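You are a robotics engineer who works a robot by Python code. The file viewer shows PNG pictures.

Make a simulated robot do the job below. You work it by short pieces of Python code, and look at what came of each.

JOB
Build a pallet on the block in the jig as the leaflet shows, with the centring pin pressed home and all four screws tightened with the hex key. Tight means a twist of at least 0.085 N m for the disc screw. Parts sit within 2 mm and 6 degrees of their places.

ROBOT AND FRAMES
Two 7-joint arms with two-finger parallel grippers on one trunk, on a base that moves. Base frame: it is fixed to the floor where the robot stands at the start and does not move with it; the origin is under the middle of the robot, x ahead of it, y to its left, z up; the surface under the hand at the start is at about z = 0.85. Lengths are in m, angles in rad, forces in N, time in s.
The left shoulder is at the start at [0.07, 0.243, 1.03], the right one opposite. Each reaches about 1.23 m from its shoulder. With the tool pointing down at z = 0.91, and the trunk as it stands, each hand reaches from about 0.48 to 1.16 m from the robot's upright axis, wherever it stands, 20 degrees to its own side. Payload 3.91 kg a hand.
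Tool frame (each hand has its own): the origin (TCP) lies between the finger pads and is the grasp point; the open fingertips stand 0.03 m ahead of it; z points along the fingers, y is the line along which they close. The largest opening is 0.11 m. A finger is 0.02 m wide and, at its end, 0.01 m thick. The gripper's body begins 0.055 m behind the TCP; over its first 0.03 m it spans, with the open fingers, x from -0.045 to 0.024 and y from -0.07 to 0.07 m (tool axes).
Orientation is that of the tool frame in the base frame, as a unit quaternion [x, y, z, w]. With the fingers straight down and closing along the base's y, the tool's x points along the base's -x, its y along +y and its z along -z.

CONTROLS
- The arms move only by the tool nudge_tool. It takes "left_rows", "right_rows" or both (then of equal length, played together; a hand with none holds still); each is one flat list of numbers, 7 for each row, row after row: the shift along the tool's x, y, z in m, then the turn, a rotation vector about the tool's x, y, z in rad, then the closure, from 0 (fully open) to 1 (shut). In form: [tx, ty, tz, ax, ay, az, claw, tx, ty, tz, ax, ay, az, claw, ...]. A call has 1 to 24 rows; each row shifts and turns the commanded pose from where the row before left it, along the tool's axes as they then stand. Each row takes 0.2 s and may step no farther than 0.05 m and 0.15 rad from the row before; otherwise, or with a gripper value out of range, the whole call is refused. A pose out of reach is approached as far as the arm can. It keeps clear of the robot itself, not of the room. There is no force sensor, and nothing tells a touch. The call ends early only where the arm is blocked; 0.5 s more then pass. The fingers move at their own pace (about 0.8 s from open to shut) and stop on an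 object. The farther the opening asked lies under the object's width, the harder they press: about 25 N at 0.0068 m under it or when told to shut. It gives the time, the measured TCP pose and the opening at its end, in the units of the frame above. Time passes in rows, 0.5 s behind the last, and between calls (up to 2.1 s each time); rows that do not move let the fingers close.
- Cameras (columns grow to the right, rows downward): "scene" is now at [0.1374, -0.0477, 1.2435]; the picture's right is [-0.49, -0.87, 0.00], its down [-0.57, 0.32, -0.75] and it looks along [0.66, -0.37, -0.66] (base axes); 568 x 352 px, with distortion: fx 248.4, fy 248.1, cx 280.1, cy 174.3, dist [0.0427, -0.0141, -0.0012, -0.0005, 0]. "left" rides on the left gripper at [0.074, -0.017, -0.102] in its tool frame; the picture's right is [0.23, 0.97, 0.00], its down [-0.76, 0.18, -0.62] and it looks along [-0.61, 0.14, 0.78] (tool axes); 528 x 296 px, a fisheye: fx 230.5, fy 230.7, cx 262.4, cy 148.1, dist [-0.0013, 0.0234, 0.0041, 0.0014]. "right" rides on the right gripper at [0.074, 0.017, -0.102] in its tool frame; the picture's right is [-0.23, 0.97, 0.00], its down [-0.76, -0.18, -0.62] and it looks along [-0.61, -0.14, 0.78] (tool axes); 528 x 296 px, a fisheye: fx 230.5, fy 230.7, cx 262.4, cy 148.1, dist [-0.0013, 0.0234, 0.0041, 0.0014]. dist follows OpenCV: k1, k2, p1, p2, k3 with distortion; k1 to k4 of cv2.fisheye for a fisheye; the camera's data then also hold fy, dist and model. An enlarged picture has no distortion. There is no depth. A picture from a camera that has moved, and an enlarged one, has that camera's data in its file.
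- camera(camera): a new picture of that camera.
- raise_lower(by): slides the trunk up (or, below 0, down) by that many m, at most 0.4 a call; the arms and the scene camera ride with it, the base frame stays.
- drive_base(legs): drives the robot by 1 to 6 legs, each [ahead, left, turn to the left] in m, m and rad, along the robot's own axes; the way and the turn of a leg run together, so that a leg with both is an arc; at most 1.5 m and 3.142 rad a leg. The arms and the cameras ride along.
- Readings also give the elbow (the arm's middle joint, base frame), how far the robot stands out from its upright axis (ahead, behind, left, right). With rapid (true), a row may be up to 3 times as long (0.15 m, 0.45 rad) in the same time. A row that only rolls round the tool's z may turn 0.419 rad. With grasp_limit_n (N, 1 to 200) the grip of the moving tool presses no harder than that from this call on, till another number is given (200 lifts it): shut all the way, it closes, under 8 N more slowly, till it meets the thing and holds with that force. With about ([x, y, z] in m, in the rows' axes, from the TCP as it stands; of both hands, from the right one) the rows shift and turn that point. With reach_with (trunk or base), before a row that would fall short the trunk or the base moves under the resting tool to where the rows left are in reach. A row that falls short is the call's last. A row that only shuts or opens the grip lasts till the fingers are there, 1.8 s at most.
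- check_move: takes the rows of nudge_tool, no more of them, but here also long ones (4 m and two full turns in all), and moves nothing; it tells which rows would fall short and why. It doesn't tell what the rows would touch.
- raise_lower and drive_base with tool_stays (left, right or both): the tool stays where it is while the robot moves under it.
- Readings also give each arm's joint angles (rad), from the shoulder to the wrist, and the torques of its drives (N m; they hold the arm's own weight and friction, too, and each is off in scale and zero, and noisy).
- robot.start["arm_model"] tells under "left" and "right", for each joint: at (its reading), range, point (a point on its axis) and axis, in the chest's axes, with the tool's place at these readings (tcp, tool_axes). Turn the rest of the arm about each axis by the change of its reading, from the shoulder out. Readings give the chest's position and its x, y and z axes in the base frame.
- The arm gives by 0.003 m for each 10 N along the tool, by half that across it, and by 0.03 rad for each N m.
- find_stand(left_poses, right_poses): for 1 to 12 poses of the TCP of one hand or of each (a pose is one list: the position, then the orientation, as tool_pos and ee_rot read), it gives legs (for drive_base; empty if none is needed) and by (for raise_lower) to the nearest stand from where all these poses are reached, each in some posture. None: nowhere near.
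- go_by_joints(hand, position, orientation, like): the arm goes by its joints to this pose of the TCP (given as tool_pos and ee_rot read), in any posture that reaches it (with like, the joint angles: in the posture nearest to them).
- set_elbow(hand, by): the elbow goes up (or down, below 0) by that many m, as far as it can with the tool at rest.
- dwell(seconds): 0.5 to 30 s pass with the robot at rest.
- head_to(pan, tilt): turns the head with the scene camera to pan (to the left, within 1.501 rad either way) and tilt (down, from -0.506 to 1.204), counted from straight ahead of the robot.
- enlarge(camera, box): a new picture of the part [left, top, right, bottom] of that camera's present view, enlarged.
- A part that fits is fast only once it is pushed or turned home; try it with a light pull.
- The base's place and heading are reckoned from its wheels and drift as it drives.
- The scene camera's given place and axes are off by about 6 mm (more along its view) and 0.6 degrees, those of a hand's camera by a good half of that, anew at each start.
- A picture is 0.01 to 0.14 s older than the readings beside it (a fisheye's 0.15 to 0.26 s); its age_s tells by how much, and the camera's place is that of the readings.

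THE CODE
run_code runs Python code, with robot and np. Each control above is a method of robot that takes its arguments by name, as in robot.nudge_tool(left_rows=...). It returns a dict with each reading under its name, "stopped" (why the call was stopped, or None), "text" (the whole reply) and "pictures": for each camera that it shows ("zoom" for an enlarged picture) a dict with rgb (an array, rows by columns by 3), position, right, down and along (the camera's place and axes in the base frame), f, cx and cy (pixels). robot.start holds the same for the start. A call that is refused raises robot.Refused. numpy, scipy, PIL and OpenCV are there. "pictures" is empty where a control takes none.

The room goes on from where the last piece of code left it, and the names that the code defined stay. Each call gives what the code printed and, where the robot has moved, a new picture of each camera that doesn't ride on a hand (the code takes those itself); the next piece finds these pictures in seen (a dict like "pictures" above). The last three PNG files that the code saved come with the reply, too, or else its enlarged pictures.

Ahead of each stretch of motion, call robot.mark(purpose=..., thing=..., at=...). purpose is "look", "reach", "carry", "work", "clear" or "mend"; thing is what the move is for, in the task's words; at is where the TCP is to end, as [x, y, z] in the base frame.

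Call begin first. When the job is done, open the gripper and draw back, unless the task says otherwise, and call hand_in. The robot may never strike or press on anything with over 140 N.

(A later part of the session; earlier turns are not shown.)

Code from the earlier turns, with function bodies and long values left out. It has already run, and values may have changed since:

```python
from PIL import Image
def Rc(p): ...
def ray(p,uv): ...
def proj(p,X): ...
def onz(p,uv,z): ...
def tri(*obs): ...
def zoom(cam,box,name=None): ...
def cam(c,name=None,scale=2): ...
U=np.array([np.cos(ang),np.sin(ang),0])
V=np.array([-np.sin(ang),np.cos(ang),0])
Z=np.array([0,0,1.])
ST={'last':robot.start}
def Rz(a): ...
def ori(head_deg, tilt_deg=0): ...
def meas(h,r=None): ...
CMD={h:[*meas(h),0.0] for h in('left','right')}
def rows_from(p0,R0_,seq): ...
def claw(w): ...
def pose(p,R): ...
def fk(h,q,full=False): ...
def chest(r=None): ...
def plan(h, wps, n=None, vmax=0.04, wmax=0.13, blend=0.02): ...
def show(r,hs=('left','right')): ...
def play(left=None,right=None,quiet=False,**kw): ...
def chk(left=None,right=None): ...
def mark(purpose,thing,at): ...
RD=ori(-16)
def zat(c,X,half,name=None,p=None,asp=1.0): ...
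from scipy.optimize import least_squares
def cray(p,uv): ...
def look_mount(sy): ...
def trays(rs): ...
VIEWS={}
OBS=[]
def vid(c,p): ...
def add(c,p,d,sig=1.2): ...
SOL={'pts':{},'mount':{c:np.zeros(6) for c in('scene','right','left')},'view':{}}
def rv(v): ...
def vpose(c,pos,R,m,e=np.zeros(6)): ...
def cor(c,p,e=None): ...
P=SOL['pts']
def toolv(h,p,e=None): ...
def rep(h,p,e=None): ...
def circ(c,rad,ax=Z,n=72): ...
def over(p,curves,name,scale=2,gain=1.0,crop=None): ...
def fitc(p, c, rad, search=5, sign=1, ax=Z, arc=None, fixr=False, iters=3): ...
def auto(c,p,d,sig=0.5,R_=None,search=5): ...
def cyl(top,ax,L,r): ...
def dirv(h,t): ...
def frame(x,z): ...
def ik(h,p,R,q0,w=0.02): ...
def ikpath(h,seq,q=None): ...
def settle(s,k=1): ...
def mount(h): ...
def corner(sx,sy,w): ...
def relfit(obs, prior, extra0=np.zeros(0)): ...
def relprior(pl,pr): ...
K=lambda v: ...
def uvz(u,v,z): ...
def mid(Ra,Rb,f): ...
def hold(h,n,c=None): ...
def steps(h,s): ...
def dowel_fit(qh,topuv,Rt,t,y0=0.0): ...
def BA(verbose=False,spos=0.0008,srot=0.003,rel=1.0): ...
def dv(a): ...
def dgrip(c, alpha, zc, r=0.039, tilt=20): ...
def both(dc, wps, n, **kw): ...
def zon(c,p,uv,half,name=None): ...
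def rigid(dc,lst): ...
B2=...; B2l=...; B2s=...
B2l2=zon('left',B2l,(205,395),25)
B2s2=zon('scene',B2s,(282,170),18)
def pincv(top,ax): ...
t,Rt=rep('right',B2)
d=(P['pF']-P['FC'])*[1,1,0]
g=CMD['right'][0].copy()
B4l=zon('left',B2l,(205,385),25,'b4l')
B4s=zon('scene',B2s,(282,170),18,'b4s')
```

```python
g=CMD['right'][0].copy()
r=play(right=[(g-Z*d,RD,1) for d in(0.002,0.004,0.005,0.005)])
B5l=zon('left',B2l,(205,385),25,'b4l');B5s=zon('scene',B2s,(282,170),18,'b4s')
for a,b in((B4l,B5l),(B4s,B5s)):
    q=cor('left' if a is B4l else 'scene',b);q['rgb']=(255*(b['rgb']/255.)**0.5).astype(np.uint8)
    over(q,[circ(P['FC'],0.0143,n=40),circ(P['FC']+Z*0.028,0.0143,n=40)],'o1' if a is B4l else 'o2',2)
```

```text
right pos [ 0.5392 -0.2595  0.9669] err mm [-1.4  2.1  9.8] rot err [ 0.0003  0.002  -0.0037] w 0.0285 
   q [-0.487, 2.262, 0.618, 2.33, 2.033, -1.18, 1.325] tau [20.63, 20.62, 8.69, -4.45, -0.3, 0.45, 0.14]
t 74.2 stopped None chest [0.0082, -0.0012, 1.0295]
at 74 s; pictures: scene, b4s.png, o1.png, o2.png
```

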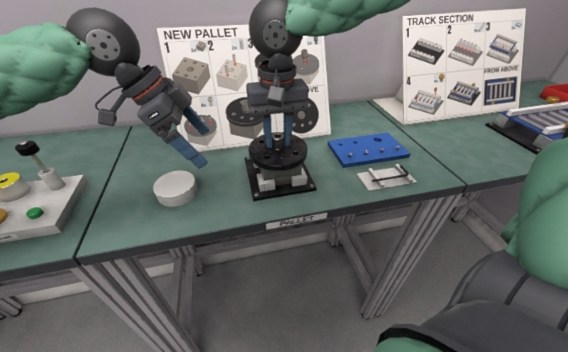

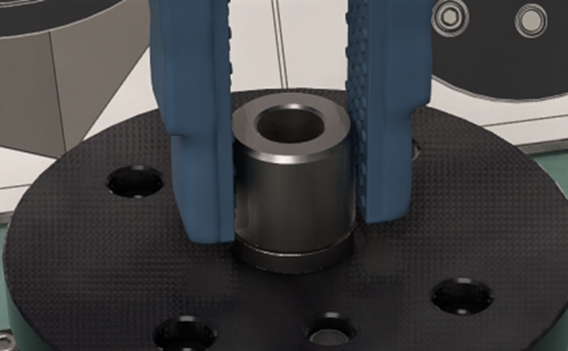

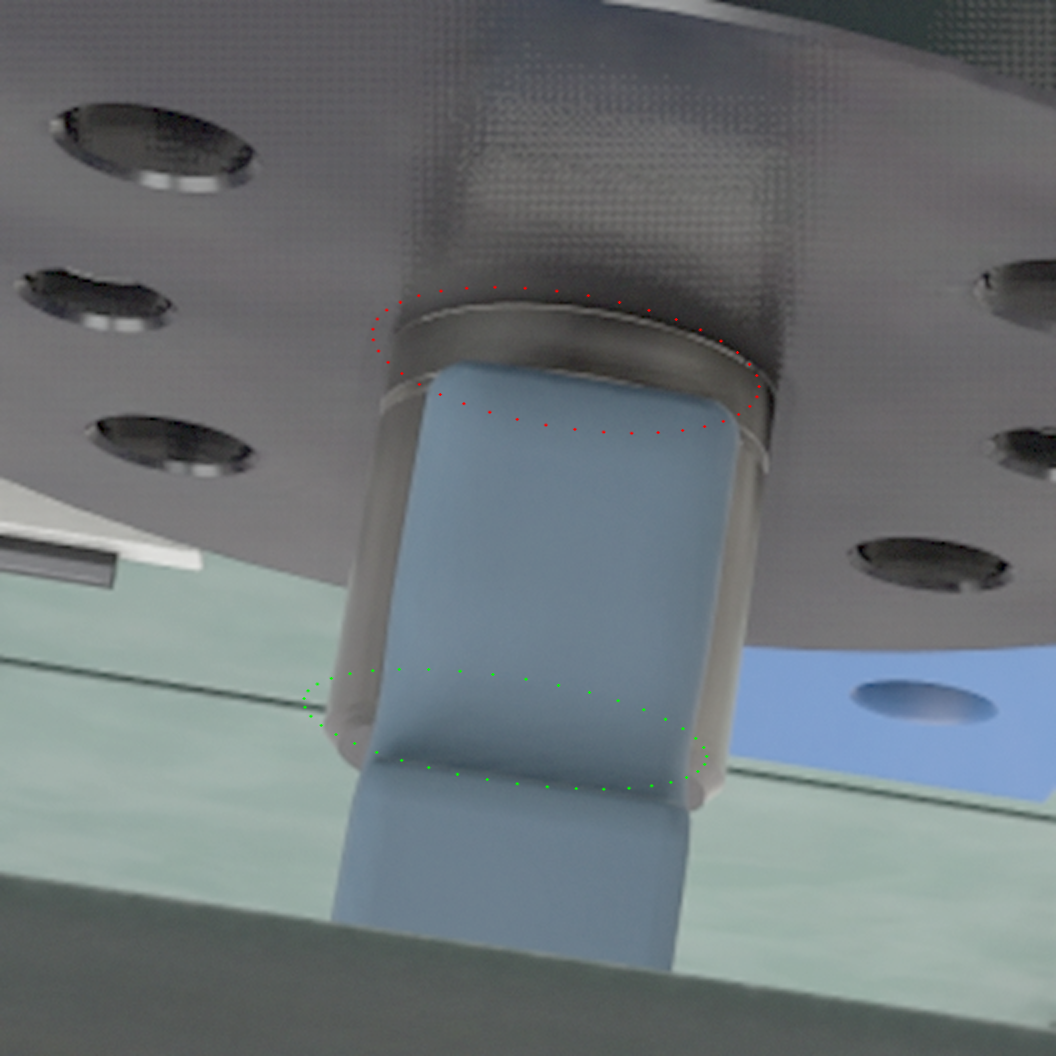

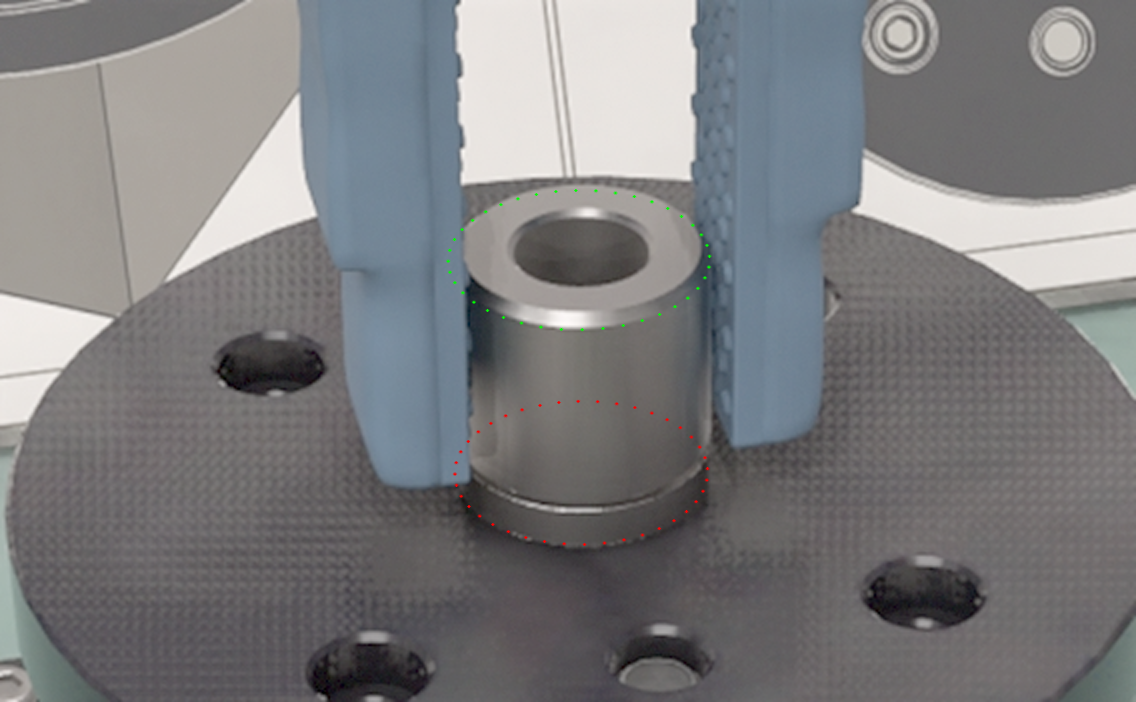

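```python
g=CMD['right'][0].copy();c0=claw(0.04)
mark('clear','centring pin',g+Z*0.045)
r=play(right=[(g+Z*0.004,RD,1),(g+Z*0.008,RD,c0),(g+Z*0.01,RD,c0),(g+Z*0.024,RD,c0),(g+Z*0.04,RD,c0),(g+Z*0.045,RD,c0)]);r=robot.dwell(seconds=0.6);ST['last']=r
B6=zoom('right',[180,0,350,150],'b1');B6s=zoom('scene',[238,118,318,178],'b1s');B6l=zoom('left',[190,90,320,190],'b1l')
for n in('s1','s2','s3','s4','tNL','tNR','h1','FC'):print(n,P[n])
```

```text
right pos [ 0.5379 -0.2622  1.0041] err mm [-2.7 -0.6  2. ] rot err [ 0.0006  0.004  -0.0037] w 0.0402 
   q [-0.433, 2.258, 0.641, 2.307, 2.101, -1.237, 1.293] tau [27.9, 21.19, 13.08, -6.9, 0.25, 0.09, 0.11]
t 75.8 stopped None chest [0.0083, -0.0021, 1.0289]
s1 [ 0.4972 -0.4433  0.8706]
s2 [ 0.4851 -0.4855  0.8708]
s3 [ 0.4732 -0.5279  0.8705]
s4 [ 0.4613 -0.5702  0.8704]
tNL [ 0.4813 -0.4123  0.8616]
tNR [ 0.4319 -0.5883  0.8615]
h1 [ 0.5526 -0.459   0.8623]
FC [ 0.5389 -0.2592  0.9276]
at 76 s; pictures: scene, b1.png, b1s.png, b1l.png
```

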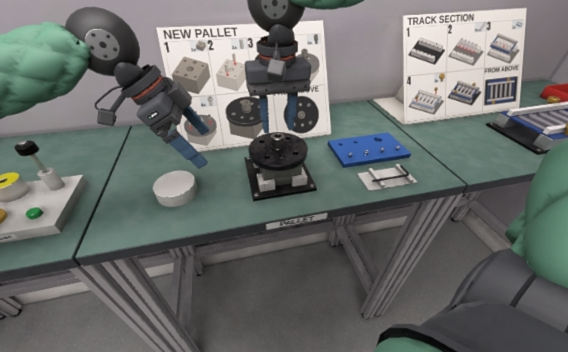

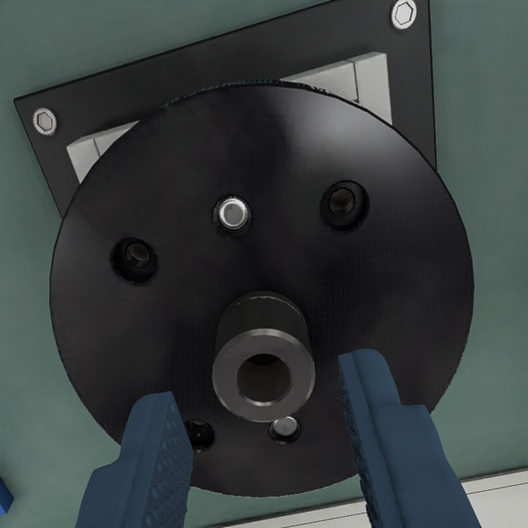

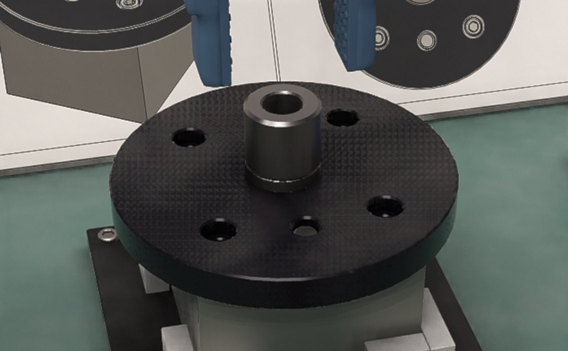

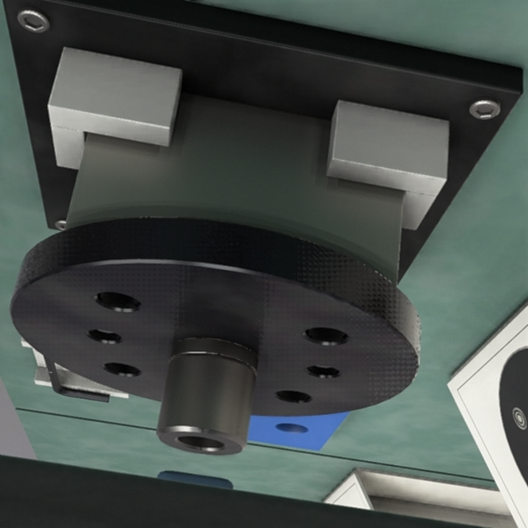

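```python
add('right',B6,{'jNR':(44,121),'jNL':(404,13),'FnD':(232,215),'FnL':(345,205),'FnR':(134,260),'FfD':(285,430),'qT':(264,379)},1.0)
add('scene',B6s,{'FfL':(189,137),'FfR':(343,117),'FnL':(219,229),'FnD':(306,226),'FnR':(385,206),'jFL':(108,234),'qT':(282,102)},1.0)
add('left',B6l,{'jNL':(33.5,20),'jFL':(485,109),'FnL':(117,302),'FfL':(326,335.5),'FnD':(105,336),'FfD':(323,371.5),'FnR':(123,369),'FfR':(294,396.5),'qT':(202,442)},1.3)
BA();rep('right',B6);print(P['qT']-P['FC'],P['pT']-P['pS'],P['FC']-P['C'])
B6z=zon('left',B6l,(212,370),22);q=cor('left',B6z);q['rgb']=(255*(q['rgb']/255.)**0.5).astype(np.uint8);over(q,[circ(P['FC'],0.0143,n=40),circ(P['qT']-Z*0.001,0.0143,n=40)],'o1',2)
B6y=zon('left',B6l,(230,215),30);Image.fromarray((255*(B6y['rgb']/255.)**0.5).astype(np.uint8)).save('o2.png')
```

```text
rms 0.44 bad []
tool by view [ 0.5384 -0.2599  1.0032] minus cmd mm [-2.2  1.7  1.1] rot [ 0.0017  0.0015 -0.0041] tip [ 0.5383 -0.2599  0.9732]
[ 0.0004 -0.0001  0.0297] [ 0.001  -0.0005  0.0289] [-0.0001 -0.0002  0.0145]
at 76 s; pictures: o1.png, o2.png
```

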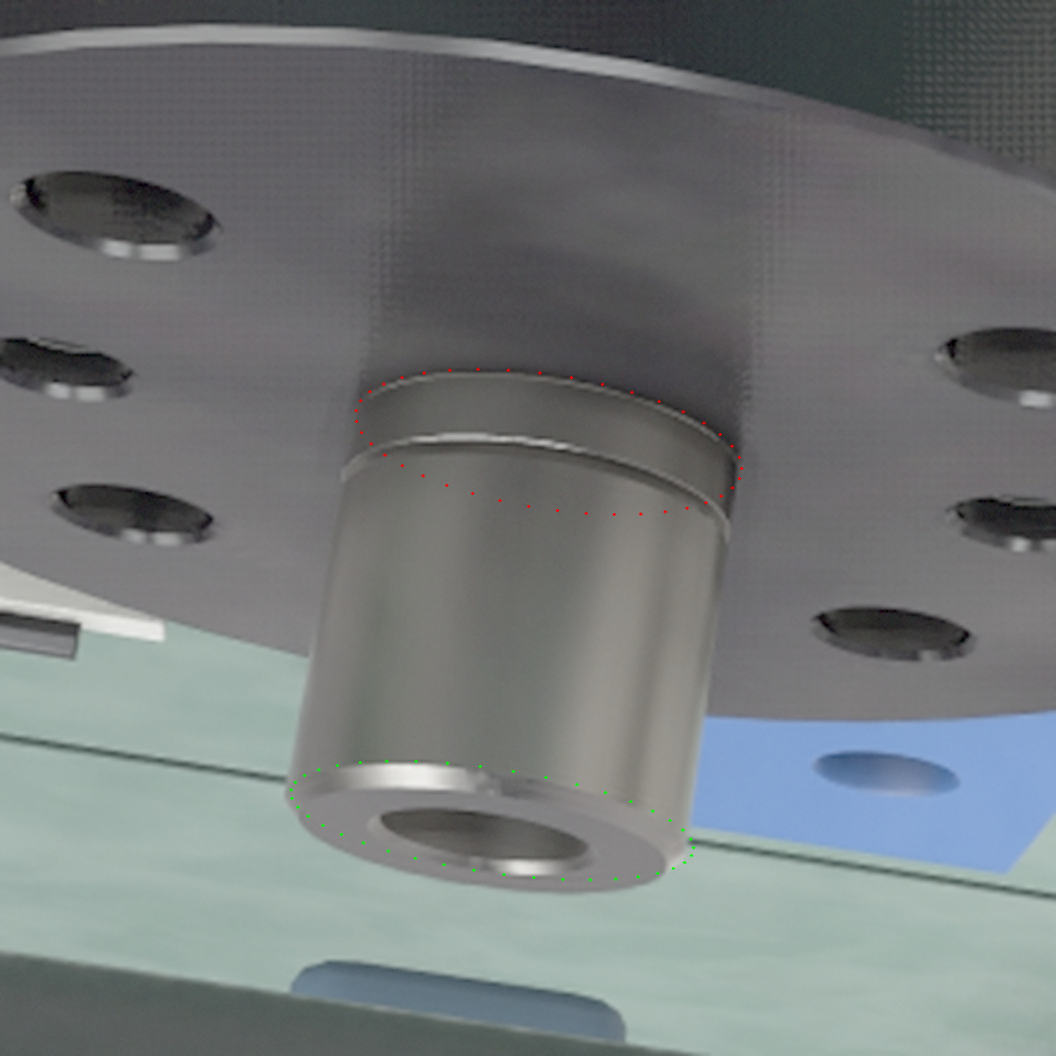

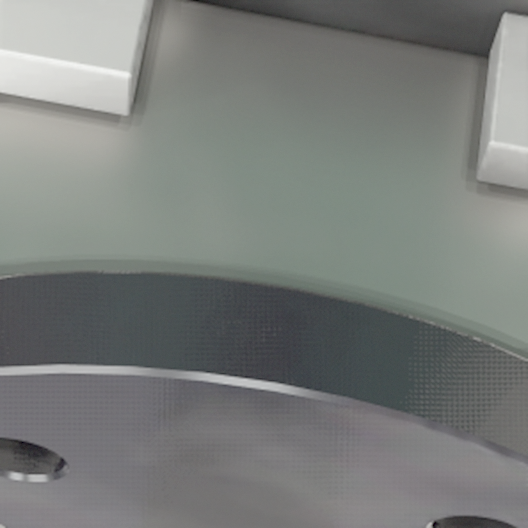

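```python
OFF=np.array([-0.0017,0.0024,0.0008]);cs=claw(0.021)
def go_screw(n,off):
    g=P[n]+Z*(0.03-0.0062)-off
    mark('reach','screw',g)
    p=CMD['right'][0]
    s=plan('right',[(np.r_[(p-V*0.06)[:2],max(p[2],1.0)],RD,cs),(g+Z*0.05,RD,cs),(g,RD,cs)],blend=0.016)
    r=play(right=settle(s,1));r=robot.dwell(seconds=0.5);ST['last']=r
    return zoom('right',[215,75,315,150],'c1'),zoom('right',[60,0,460,200],'c1w'),zat('scene',P[n]+Z*0.005,22,'c1s',asp=1.6)
C1,C1w,C1s=go_screw('s1',OFF)
```

```text
right pos [ 0.4968 -0.4448  0.8963] err mm [-2.1  0.9  2.6] rot err [ 0.0003  0.002  -0.0017] w 0.0211 
   q [-0.192, 1.696, 0.278, 2.356, 1.71, -1.541, 1.094] tau [17.15, 37.51, 16.38, -1.91, 0.27, 0.1, 0.11]
t 78.6 stopped None chest [0.0071, -0.0043, 1.03]
at 79 s; pictures: scene, c1.png, c1w.png, c1s.png
```

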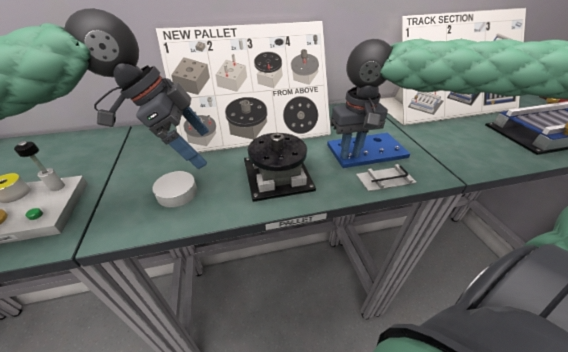

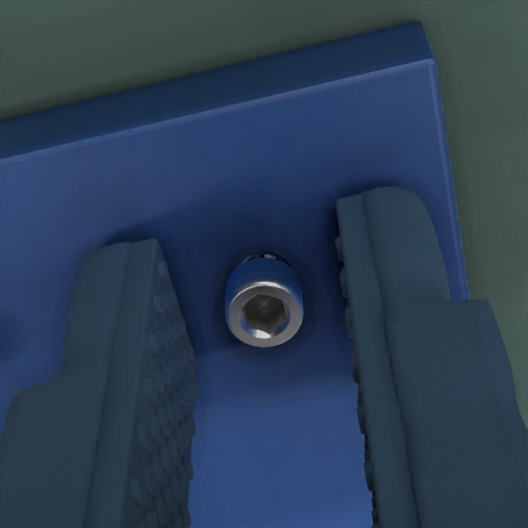

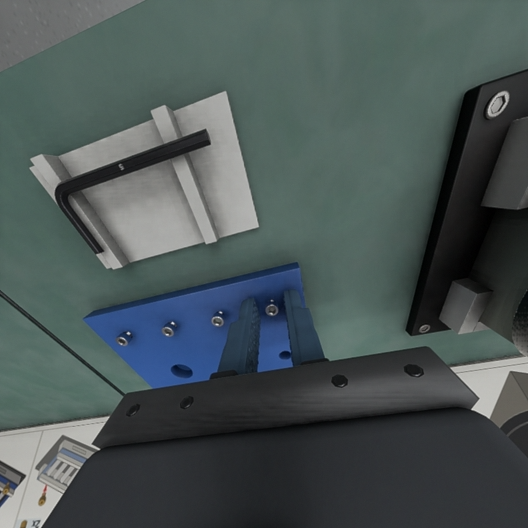

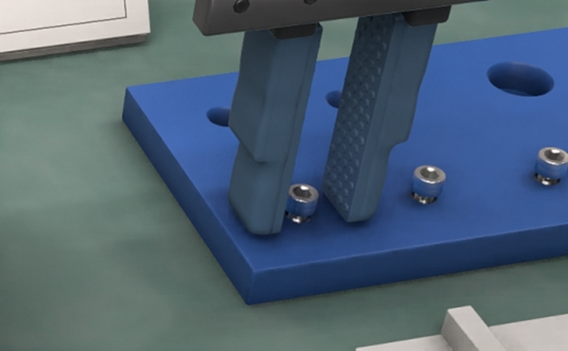

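```python
K1=zon('right',C1w,(130,180),62,'k1')
add('right',C1,{'s1':(264,314),'tNL':(434,59)},1.0)
add('right',C1w,{'s2':(218,320),'s3':(168,330),'s4':(123,340),'tNR':(84,318),'jNR':(498,104),'jFR':(425,328)},1.0)
add('scene',C1s,{'s1':(303,191),'s2':(429,173),'s3':(553,155),'tNL':(250,272),'tFL':(127,88)},1.2)
BA();t,Rt=rep('right',C1);print(Rt.T@(P['s1']-t),P['s1'])
q=cor('right',C1);print(fitc(q,P['s1'],0.005,4,sign=-1))
qs=cor('scene',C1s)
for uh,us in[((156,239),(352,221)),((337,200),(280,232))]:
    c=tri((q,uh),(qs,us));print(c,Rt.T@(c[0]-t))
```

```text
rms 0.45 bad []
tool by view [ 0.4964 -0.4431  0.8952] minus cmd mm [-2.5  2.5  1.6] rot [-0.0037  0.0007 -0.0028] tip [ 0.4964 -0.4432  0.8652]
[-0.0012 -0.      0.0243] [ 0.4975 -0.4436  0.8709]
(array([ 0.4977, -0.4437,  0.8709]), np.float64(0.004753227764670399), 6.494321023499307e-05, 89)
(array([ 0.4835, -0.452 ,  0.866 ]), [0.0007629292979470746, 0.0007629292979471289]) [ 0.01   -0.012   0.0293]
(array([ 0.4906, -0.4298,  0.8649]), [0.00027588310582593156, 0.00027588310582586417]) [0.0093 0.0113 0.0302]
at 79 s; pictures: k1.png
```

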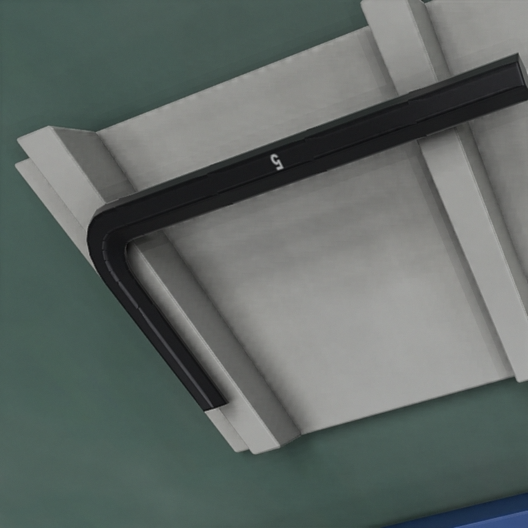

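```python
def take_screw(hole,shift,offb,high):
    g=CMD['right'][0]+RD@np.array(shift)
    r=play(right=[(g,RD,claw(0.015)),(g,RD,claw(0.015)),(g,RD,1.0)],grasp_limit_n=12,quiet=True);print('w',r['right_width'])
    tg=P[hole]+Z*(0.0455+0.003)-offb
    mark('carry','screw',tg-Z*0.017)
    r=play(right=[(g+Z*d,RD,1) for d in(0.002,0.005,0.009,0.014,0.02)],quiet=True);print('w',r['right_width'])
    if not 0.007<r['right_width']<0.012: return
    zc=1.015 if high else 0.992
    s=plan('right',[(g+Z*0.06,RD,1),(np.r_[(g+V*0.04)[:2],zc],RD,1),(np.r_[(tg-V*0.015)[:2],zc],RD,1),(tg,RD,1)],blend=0.012,vmax=0.035)
    r=play(right=settle(s,1));r=robot.dwell(seconds=0.5);ST['last']=r
    return zoom('right',[215,70,315,150],'c2'),zoom('scene',[243,122,315,172],'c2s'),zoom('left',[215,115,310,185],'c2l')
OFFB=np.array([-0.0017,0.002,0.001])
C2,C2s,C2l=take_screw('FfL',[-0.0012,0,0.0008],OFFB,True)
```

```text
w 0.009
w 0.009
right pos [ 0.5764 -0.2387  0.9765] err mm [-2.4  1.6  1.4] rot err [ 0.      0.     -0.0017] w 0.009 
   q [-0.524, 2.346, 0.646, 2.25, 2.082, -1.155, 1.297] tau [31.35, 18.51, 13.05, -7.97, 0.16, 0.24, 0.08]
t 84.6 stopped None chest [0.0086, -0.002, 1.0295]
at 85 s; pictures: scene, c2.png, c2s.png, c2l.png
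```

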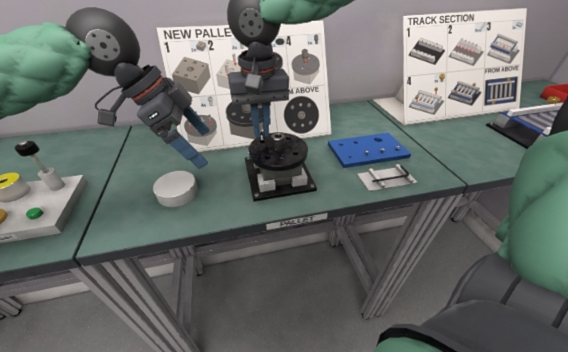

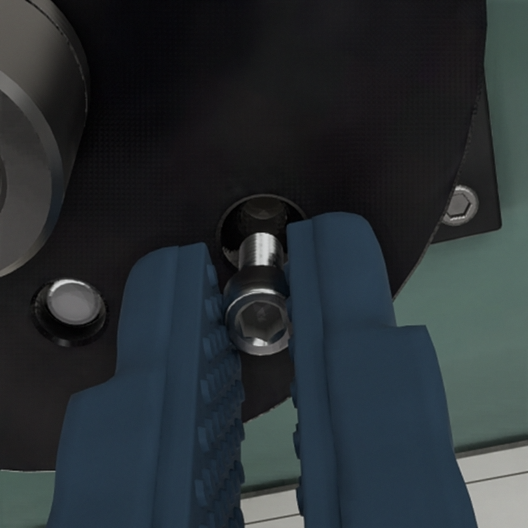

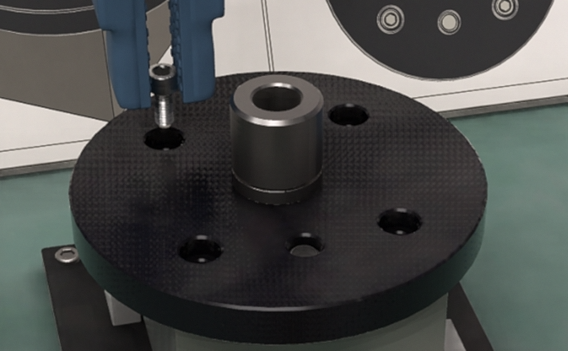

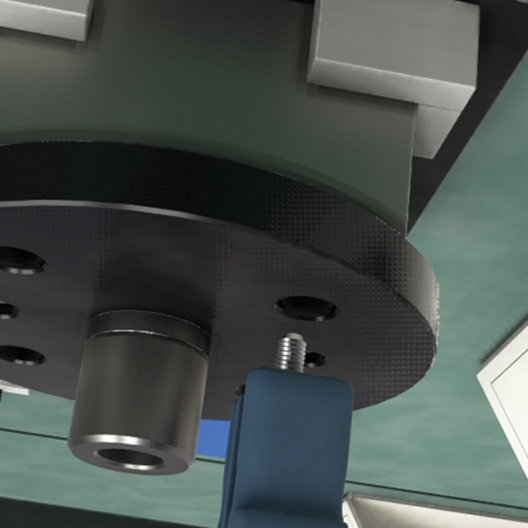

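```python
def reg(c,*pd,sig=1.0):
    # pd: picture, {name: uv}, picture, {...}; fits this view's own pose error against the known points
    k=vid(c,pd[0]);ob=[(P[n],cray(p,uv),sig/p['f']) for p,d in zip(pd[::2],pd[1::2]) for n,uv in d.items()]
    def f(e):
        o,R=vpose(*VIEWS[k],SOL['mount'][c],e);r=[e/np.r_[[.0009]*3,[.003]*3]]
        for X,d,s in ob: y=R.T@(X-o);r.append((y[:2]/y[2]-d[:2]/d[2])/s)
        return np.concatenate(r)
    s=least_squares(f,np.zeros(6),x_scale=1e-3,loss='soft_l1',f_scale=2);SOL['view'][k]=s.x
    print(c,'reg max res',round(abs(s.fun[6:]).max(),1),np.round(s.x*1e3,1));return cor(c,pd[0])
def uvd(d): return np.round(np.array([d@U,d@V,d[2]])*1e3,2)
ql=reg('left',C2l,{'FfL':(307,308),'qT':(131,456),'FnL':(19,260),'FnR':(18,355)})
qs=reg('scene',C2s,{'FfL':(164,138),'FfR':(348,114),'FnL':(201,249),'FnD':(305,244),'FnR':(399,221),'jFL':(66,255),'qT':(276,96)})
qr=reg('right',C2,{'jFL':(459,205),'FfD':(69,314),'FfL':(264,237)})
t,Rt=rep('right',C2)
tip=tri((ql,(293,338)),(qs,(165,124)));top=tri((qr,(261,323)),(qs,(161,72)));print(tip,top)
print('tip',uvd(tip[0]-P['FfL']),Rt.T@(tip[0]-t),'top',uvd(top[0]-P['FfL']),Rt.T@(top[0]-t))
```

```text
left reg max res 5.5 [-1.5  0.7  0.   1.9  2.3  0.9]
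scene reg max res 1.1 [ 0.4  0.4 -0.1  0.2 -0.4 -0.9]
right reg max res 1.9 [ 0.3  0.1 -2.5 -0.5 -0.9 -4.4]
tool by view [ 0.5762 -0.2382  0.9757] minus cmd mm [-2.6  2.1  0.6] rot [-0.0015  0.     -0.0062] tip [ 0.5762 -0.2383  0.9457]
(array([ 0.5749, -0.238 ,  0.9346]), [0.00021811938755786643, 0.00021811938755775305]) (array([ 0.5757, -0.2381,  0.9531]), [0.0001019733912799875, 0.0001019733912799686])
tip [-2.14 -0.34  6.96] [ 0.0013 -0.0001  0.0411] top [-1.37 -0.2  25.47] [0.0005 0.     0.0226]
at 85 s; pictures: none, as the robot has not moved
```

```python
g=CMD['right'][0]+U*0.002+V*0.0003
mark('work','screw',g-Z*0.017)
r=play(right=[(g-Z*d,RD,1) for d in(0.003,0.007,0.011,0.014,0.016,0.017,0.017,0.017)])
C3=zoom('right',[225,80,305,145],'c2');C3s=zoom('scene',[243,122,315,172],'c2s');C3l=zoom('left',[215,115,310,185],'c2l')
```

```text
right pos [ 0.5788 -0.2381  0.9612] err mm [-2.   2.5  3.1] rot err [ 0.      0.     -0.0017] w 0.009 
   q [-0.546, 2.351, 0.632, 2.255, 2.054, -1.127, 1.306] tau [32.66, 17.56, 13.95, -7.49, 0.21, 0.21, 0.09]
t 86.8 stopped None chest [0.0087, -0.002, 1.0295]
at 87 s; pictures: scene, c2.png, c2s.png, c2l.png
```

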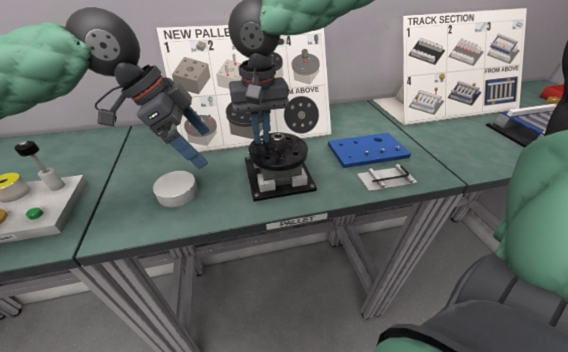

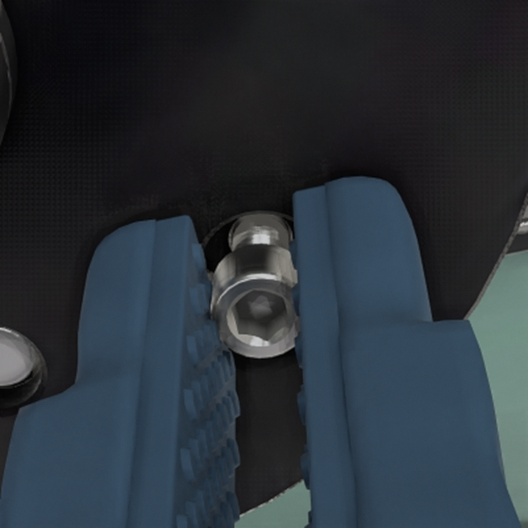

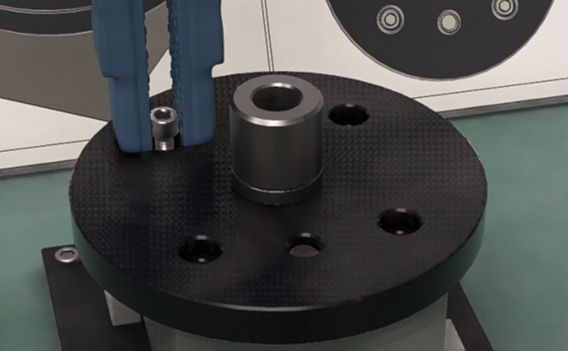

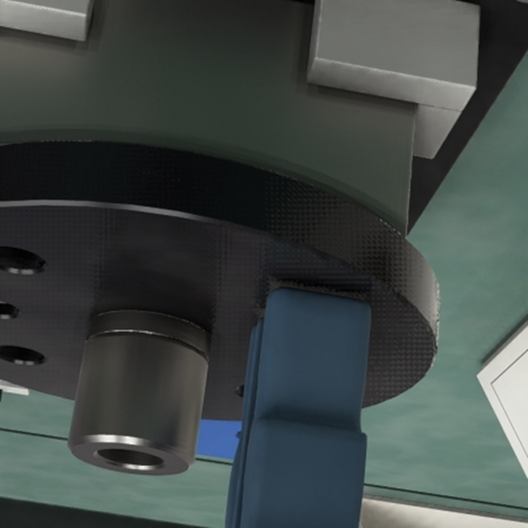

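```python
qs=reg('scene',C3s,{'FfR':(348,114),'FnL':(201,249),'FnD':(305,244),'FnR':(399,221),'jFL':(66,255),'qT':(276,96)})
C3w=zoom('right',[150,0,350,150],'c3w')
mo,MM=mount('right')
def inhand(h,p,uv,y=0.0):
    o,M=mount(h);d=M@cray(p,uv);return o,d
for p,uv in((C2,(261,323)),(C3,(256,319))):
    o,d=inhand('right',p,uv);print(o+d*(0.0226-o[2])/d[2])
o,d=ray(qs,(164,114));X=o+d*((P['FfL']-o)@U)/(d@U);print(uvd(X-P['FfL']))
z=zon('right',C3,(258,270),14);Image.fromarray((255*(z['rgb']/255.)**0.55).astype(np.uint8)).save('o1.png')
z=zon('scene',C3s,(164,128),9);Image.fromarray((255*(z['rgb']/255.)**0.55).astype(np.uint8)).save('o2.png')
```

```text
scene reg max res 1.1 [ 0.4  0.4 -0.1  0.3 -0.6 -0.9]
[ 0.0005 -0.0001  0.0226]
[ 0.0005 -0.0006  0.0226]
[-0.   -0.47  9.14]
at 87 s; pictures: c3w.png, o1.png, o2.png
```

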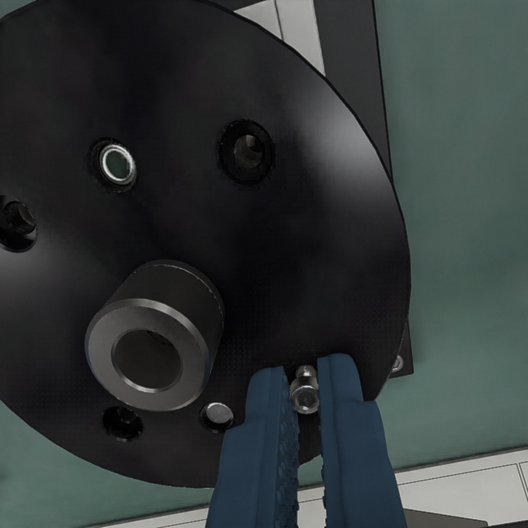

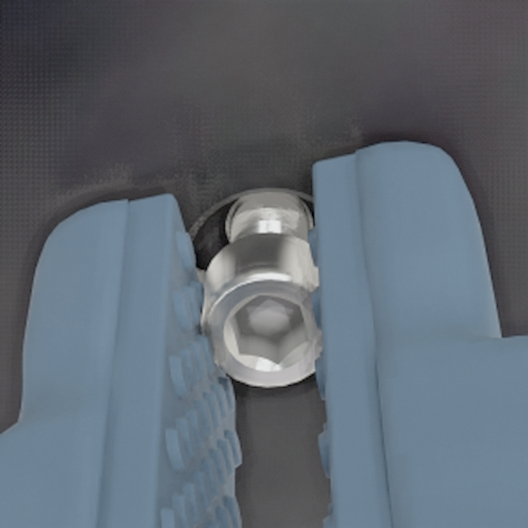

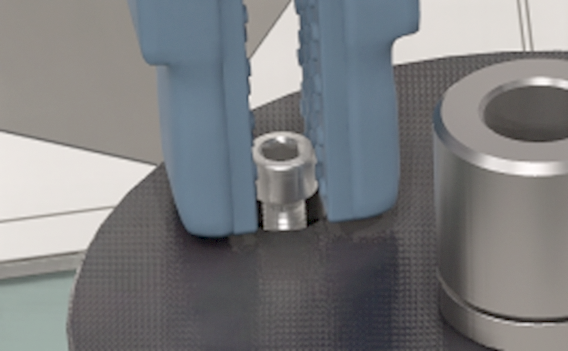

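```python
g=CMD['right'][0].copy();c1=claw(0.018)
mark('clear','screw',g+Z*0.04)
r=play(right=[(g,RD,c1),(g+Z*0.004,RD,c1),(g+Z*0.018,RD,c1),(g+Z*0.035,RD,c1),(g+Z*0.042,RD,c1)])
C4l=zoom('left',[240,130,300,180],'c2l');C4s=zat('scene',P['FfL'],10,'c2s',asp=1.6);C4=zat('right',P['FfL'],16,'c2')
```

```text
right pos [ 0.5779 -0.239   1.0006] err mm [-2.9  1.6  0.5] rot err [0.0023 0.0017 0.0003] w 0.0178 
   q [-0.501, 2.34, 0.668, 2.229, 2.119, -1.199, 1.274] tau [31.36, 18.79, 14.01, -8.55, 0.26, 0.26, 0.14]
t 88.9 stopped None chest [0.0087, -0.0021, 1.0292]
at 89 s; pictures: scene, c2l.png, c2s.png, c2.png
```

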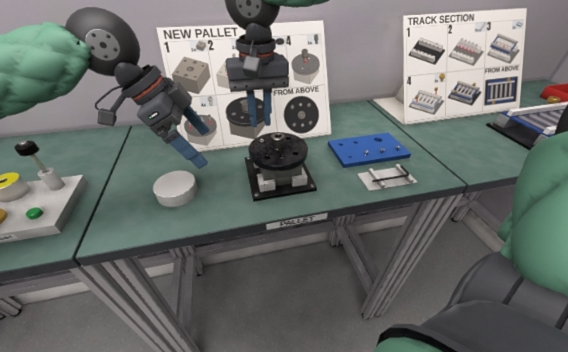

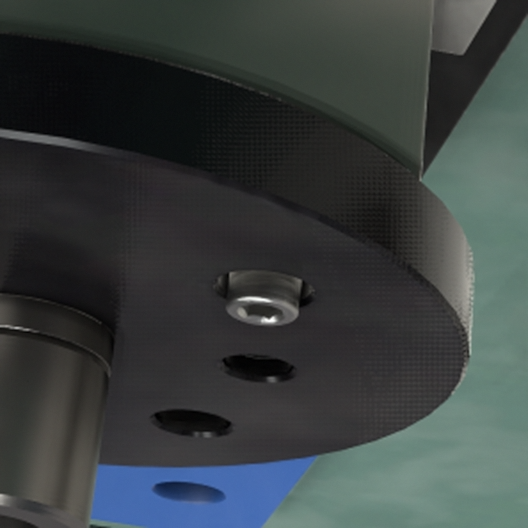

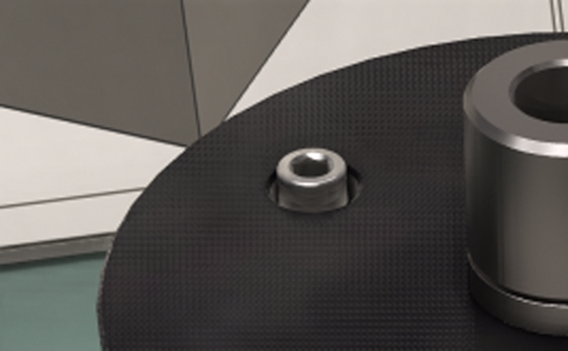

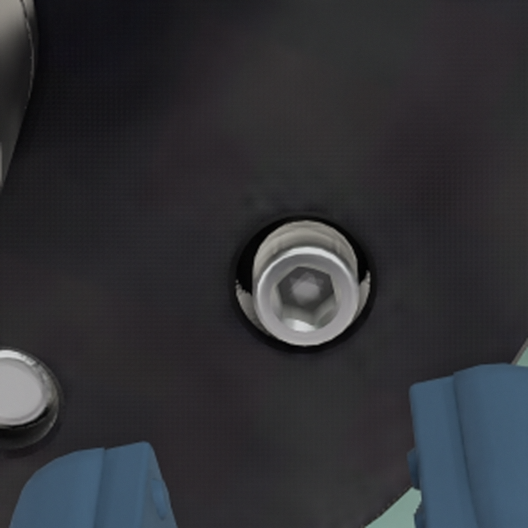

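```python
OFF=np.array([-0.0024,0.0025,0.0019])
C1,C1w,C1s=go_screw('s2',OFF)
def screw_in_tool(p,uv,z):
    q=cor('right',p);t,Rt=toolv('right',p);X=onz(q,uv,z);return Rt.T@(X-t)
```

```text
right pos [ 0.4876 -0.4865  0.8943] err mm [-0.2  1.6  1.3] rot err [ 0.002  -0.0003  0.0003] w 0.0208 
   q [-0.089, 1.41, 0.321, 2.334, 1.607, -1.845, 1.012] tau [15.54, 38.73, 15.82, 0.79, 0.11, 0.0, 0.07]
t 91.7 stopped None chest [0.0073, -0.0027, 1.0293]
at 92 s; pictures: scene, c1.png, c1w.png, c1s.png
```

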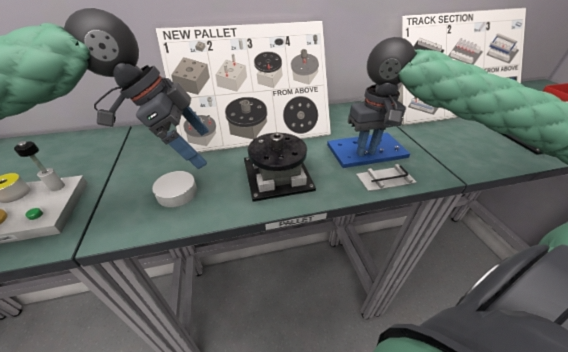

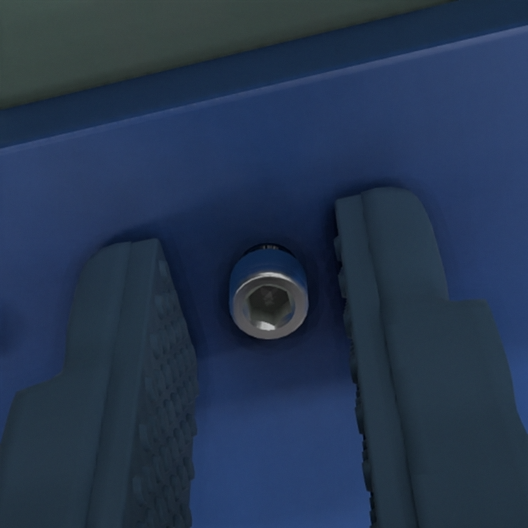

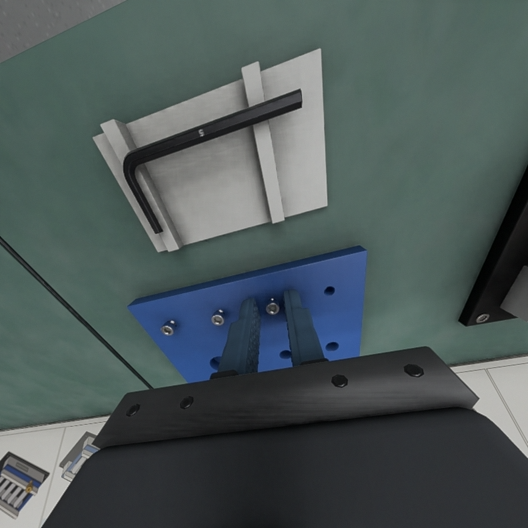

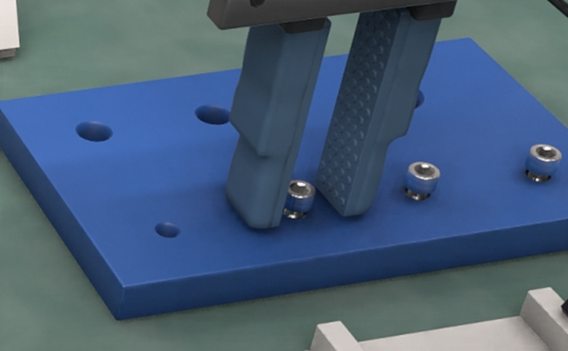

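```python
print(ST['last']['right_elbow'])
K2=zon('right',C1w,(215,150),75);K2w=C1w
add('right',C1,{'s2':(269,307)},1.0)
add('right',C1w,{'s3':(218,319),'s4':(167,329),'tNR':(127,305),'tNL':(367,249),'jFR':(483,318)},1.0)
add('scene',C1s,{'s2':(300,187),'s3':(423,170),'s4':(545,152),'tNL':(123,287),'tFR':(470,38),'h1':(94,131)},1.2)
BA();t,Rt=rep('right',C1);e=Rt.T@(P['s2']-t);print(e)
def take_screw(hole,shift,offb,high):
    g=CMD['right'][0]+RD@np.array(shift)
    r=play(right=[(g,RD,claw(0.015)),(g,RD,1.0)],grasp_limit_n=12,quiet=True);print('w',r['right_width'])
    tg=P[hole]+Z*(0.0415+0.003)-offb
    mark('carry','screw',tg-Z*0.0135)
    r=play(right=[(g+Z*d,RD,1) for d in(0.002,0.005,0.009,0.014,0.02)],quiet=True);print('w',r['right_width'])
    if not 0.007<r['right_width']<0.012: return
    zc=1.01 if high else 0.988
    s=plan('right',[(g+Z*0.06,RD,1),(np.r_[(g+V*0.04)[:2],zc],RD,1),(np.r_[(tg-V*0.015)[:2],zc],RD,1),(tg,RD,1)],blend=0.012,vmax=0.035)
    r=play(right=settle(s,1));r=robot.dwell(seconds=0.5);ST['last']=r
    return zoom('right',[215,70,315,150],'c2'),zoom('scene',[243,122,315,172],'c2s'),zoom('left',[195,115,300,190],'c2l')
OFFB=np.array([-0.0026,0.0018,0.001])
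assert abs(e[0])<0.003 and abs(e[1])<0.003
C2,C2s,C2l=take_screw('FfR',[e[0],e[1],e[2]-0.0232],OFFB,False)
```

```text
[0.1006, -0.776, 0.9531]
rms 0.46 bad []
tool by view [ 0.4858 -0.4868  0.8942] minus cmd mm [-2.   1.3  1.2] rot [-0.0007  0.0004 -0.    ] tip [ 0.4858 -0.4868  0.8642]
[0.0006 0.001  0.0228]
w 0.0091
w 0.0091
right pos [ 0.5601 -0.2991  0.974 ] err mm [-2.7  0.4  2.7] rot err [ 0.002  -0.0003  0.0003] w 0.0091 
   q [-0.454, 2.217, 0.565, 2.281, 2.025, -1.218, 1.234] tau [28.81, 22.12, 15.45, -6.95, 0.19, 0.33, 0.13]
t 97.7 stopped None chest [0.0086, -0.0029, 1.0296]
at 98 s; pictures: scene, c2.png, c2s.png, c2l.png
```

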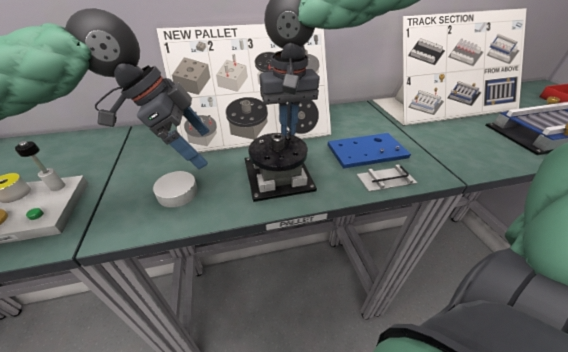

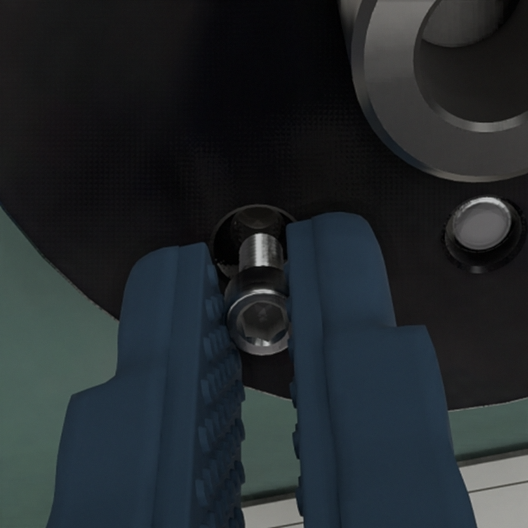

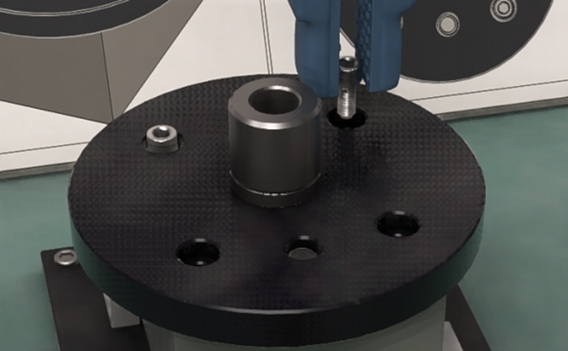

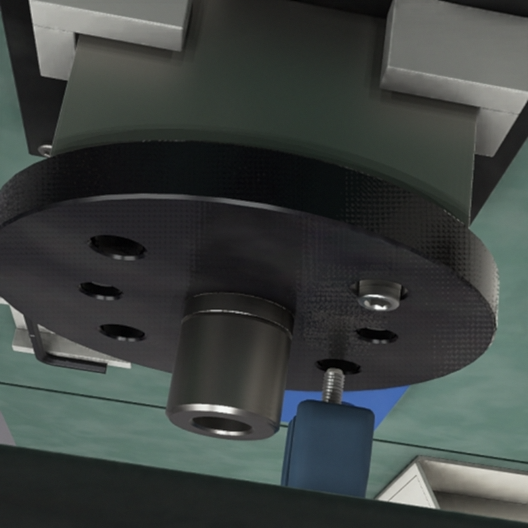

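```python
ql=reg('left',C2l,{'FfR':(339,367),'qT':(222,424),'FnL':(118,247),'FnR':(122,332),'FnD':(101,291),'FfD':(377,335)})
qs=reg('scene',C2s,{'FfR':(346,117.5),'FnL':(198.5,252),'FnD':(302.5,247),'FnR':(398,224),'jFL':(65,257),'qT':(274.5,100)})
tip=tri((ql,(335,372)),(qs,(347,113)));print(tip,uvd(tip[0]-P['FfR']))
qr=reg('right',C2,{'FfD':(484,235),'FfR':(255,247)})
top=tri((qr,(262,323)),(qs,(349,64)));print(top,uvd(top[0]-P['FfR']))
```

```text
left reg max res 1.5 [-1.1  0.2 -0.1  1.5  1.7 -0.9]
scene reg max res 0.9 [ 0.4  0.3 -0.  -0.5 -0.  -0.2]
(array([ 0.5594, -0.2973,  0.9298]), [0.00022798968197603202, 0.00022798968197602362]) [-0.9   0.2   2.02]
right reg max res 1.5 [ 0.3  0.4 -0.8 -0.4  0.6  2.9]
(array([ 0.56  , -0.2974,  0.9483]), [0.0005244359367167749, 0.0005244359367165772]) [-0.33  0.26 20.51]
at 98 s; pictures: none, as the robot has not moved
```

```python
def lower_screw(hole,d):
    g=CMD['right'][0]-d*[1,1,0];D_=d[2]+0.0102
    mark('work','screw',g-Z*D_)
    r=play(right=[(g-Z*D_*f,RD,1) for f in(0.1,0.35,0.6,0.8,0.93,1,1,1)])
    z=zoom('right',[240,95,290,135]);Image.fromarray((255*(z['rgb']/255.)**0.6).astype(np.uint8)).save('o1.png')
    z=zat('scene',P[hole]+Z*0.004,9,None,asp=1.6);Image.fromarray((255*(z['rgb']/255.)**0.6).astype(np.uint8)).save('o2.png')
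lower_screw('FfR',tip[0]-P['FfR'])
```

```text
right pos [ 0.5621 -0.299   0.9614] err mm [-1.5  1.   2.3] rot err [ 0.002  -0.0003  0.0003] w 0.0091 
   q [-0.473, 2.213, 0.562, 2.285, 2.004, -1.208, 1.241] tau [28.85, 22.93, 14.2, -6.59, 0.17, 0.29, 0.1]
t 99.9 stopped None chest [0.0095, -0.0023, 1.0285]
at 100 s; pictures: scene, o1.png, o2.png
```

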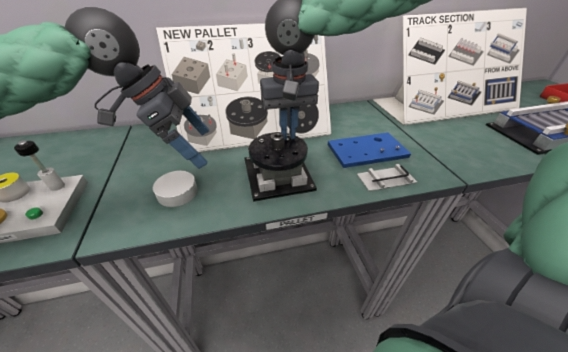

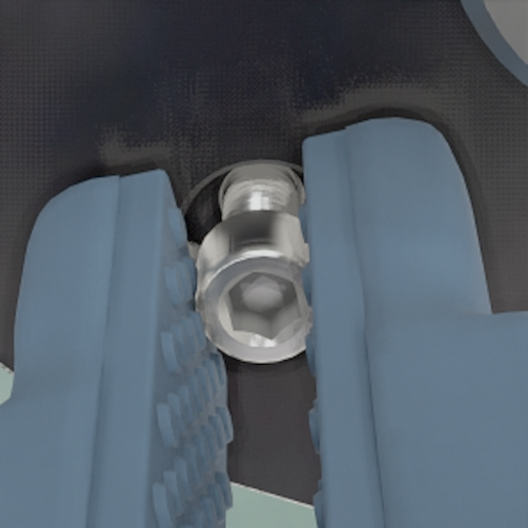

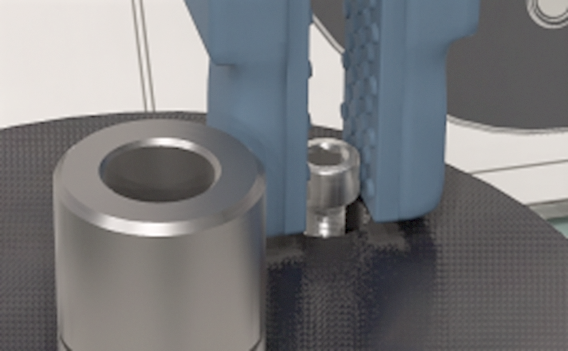

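```python
def next_screw(n,off):
    p=CMD['right'][0].copy();g=P[n]+Z*(0.03-0.0066)-off
    mark('clear','screw',p+Z*0.035)
    play(right=[(p,RD,claw(0.018))],quiet=True)
    mark('reach','screw',g)
    s=plan('right',[(p+Z*0.038,RD,claw(0.018)),(p+Z*0.042-V*0.07,RD,cs),(g+Z*0.05,RD,cs),(g,RD,cs)],blend=0.012);chk(right=s)
    r=play(right=settle(s,1));r=robot.dwell(seconds=0.5);ST['last']=r;print(r['right_elbow'])
    return zoom('right',[215,75,315,150],'c1'),zoom('right',[60,0,460,200],'c1w'),zoom('scene',[255,120,415,190],'c1s')
OFF=np.array([-0.002,0.0015,0.0014])
C1,C1w,C1s=next_screw('s3',OFF)
```

```text
every row is in reach
right pos [ 0.4746 -0.5276  0.8952] err mm [-0.9  1.9  2.1] rot err [ 0.002  -0.0003  0.0003] w 0.0209 
   q [-0.339, 1.349, 0.613, 2.307, 1.588, -1.902, 0.916] tau [14.86, 38.63, 15.35, 0.36, 0.09, 0.13, 0.01]
t 103.5 stopped None chest [0.0075, -0.0034, 1.0271]
[0.0653, -0.7743, 0.9239]
at 104 s; pictures: scene, c1.png, c1w.png, c1s.png
```

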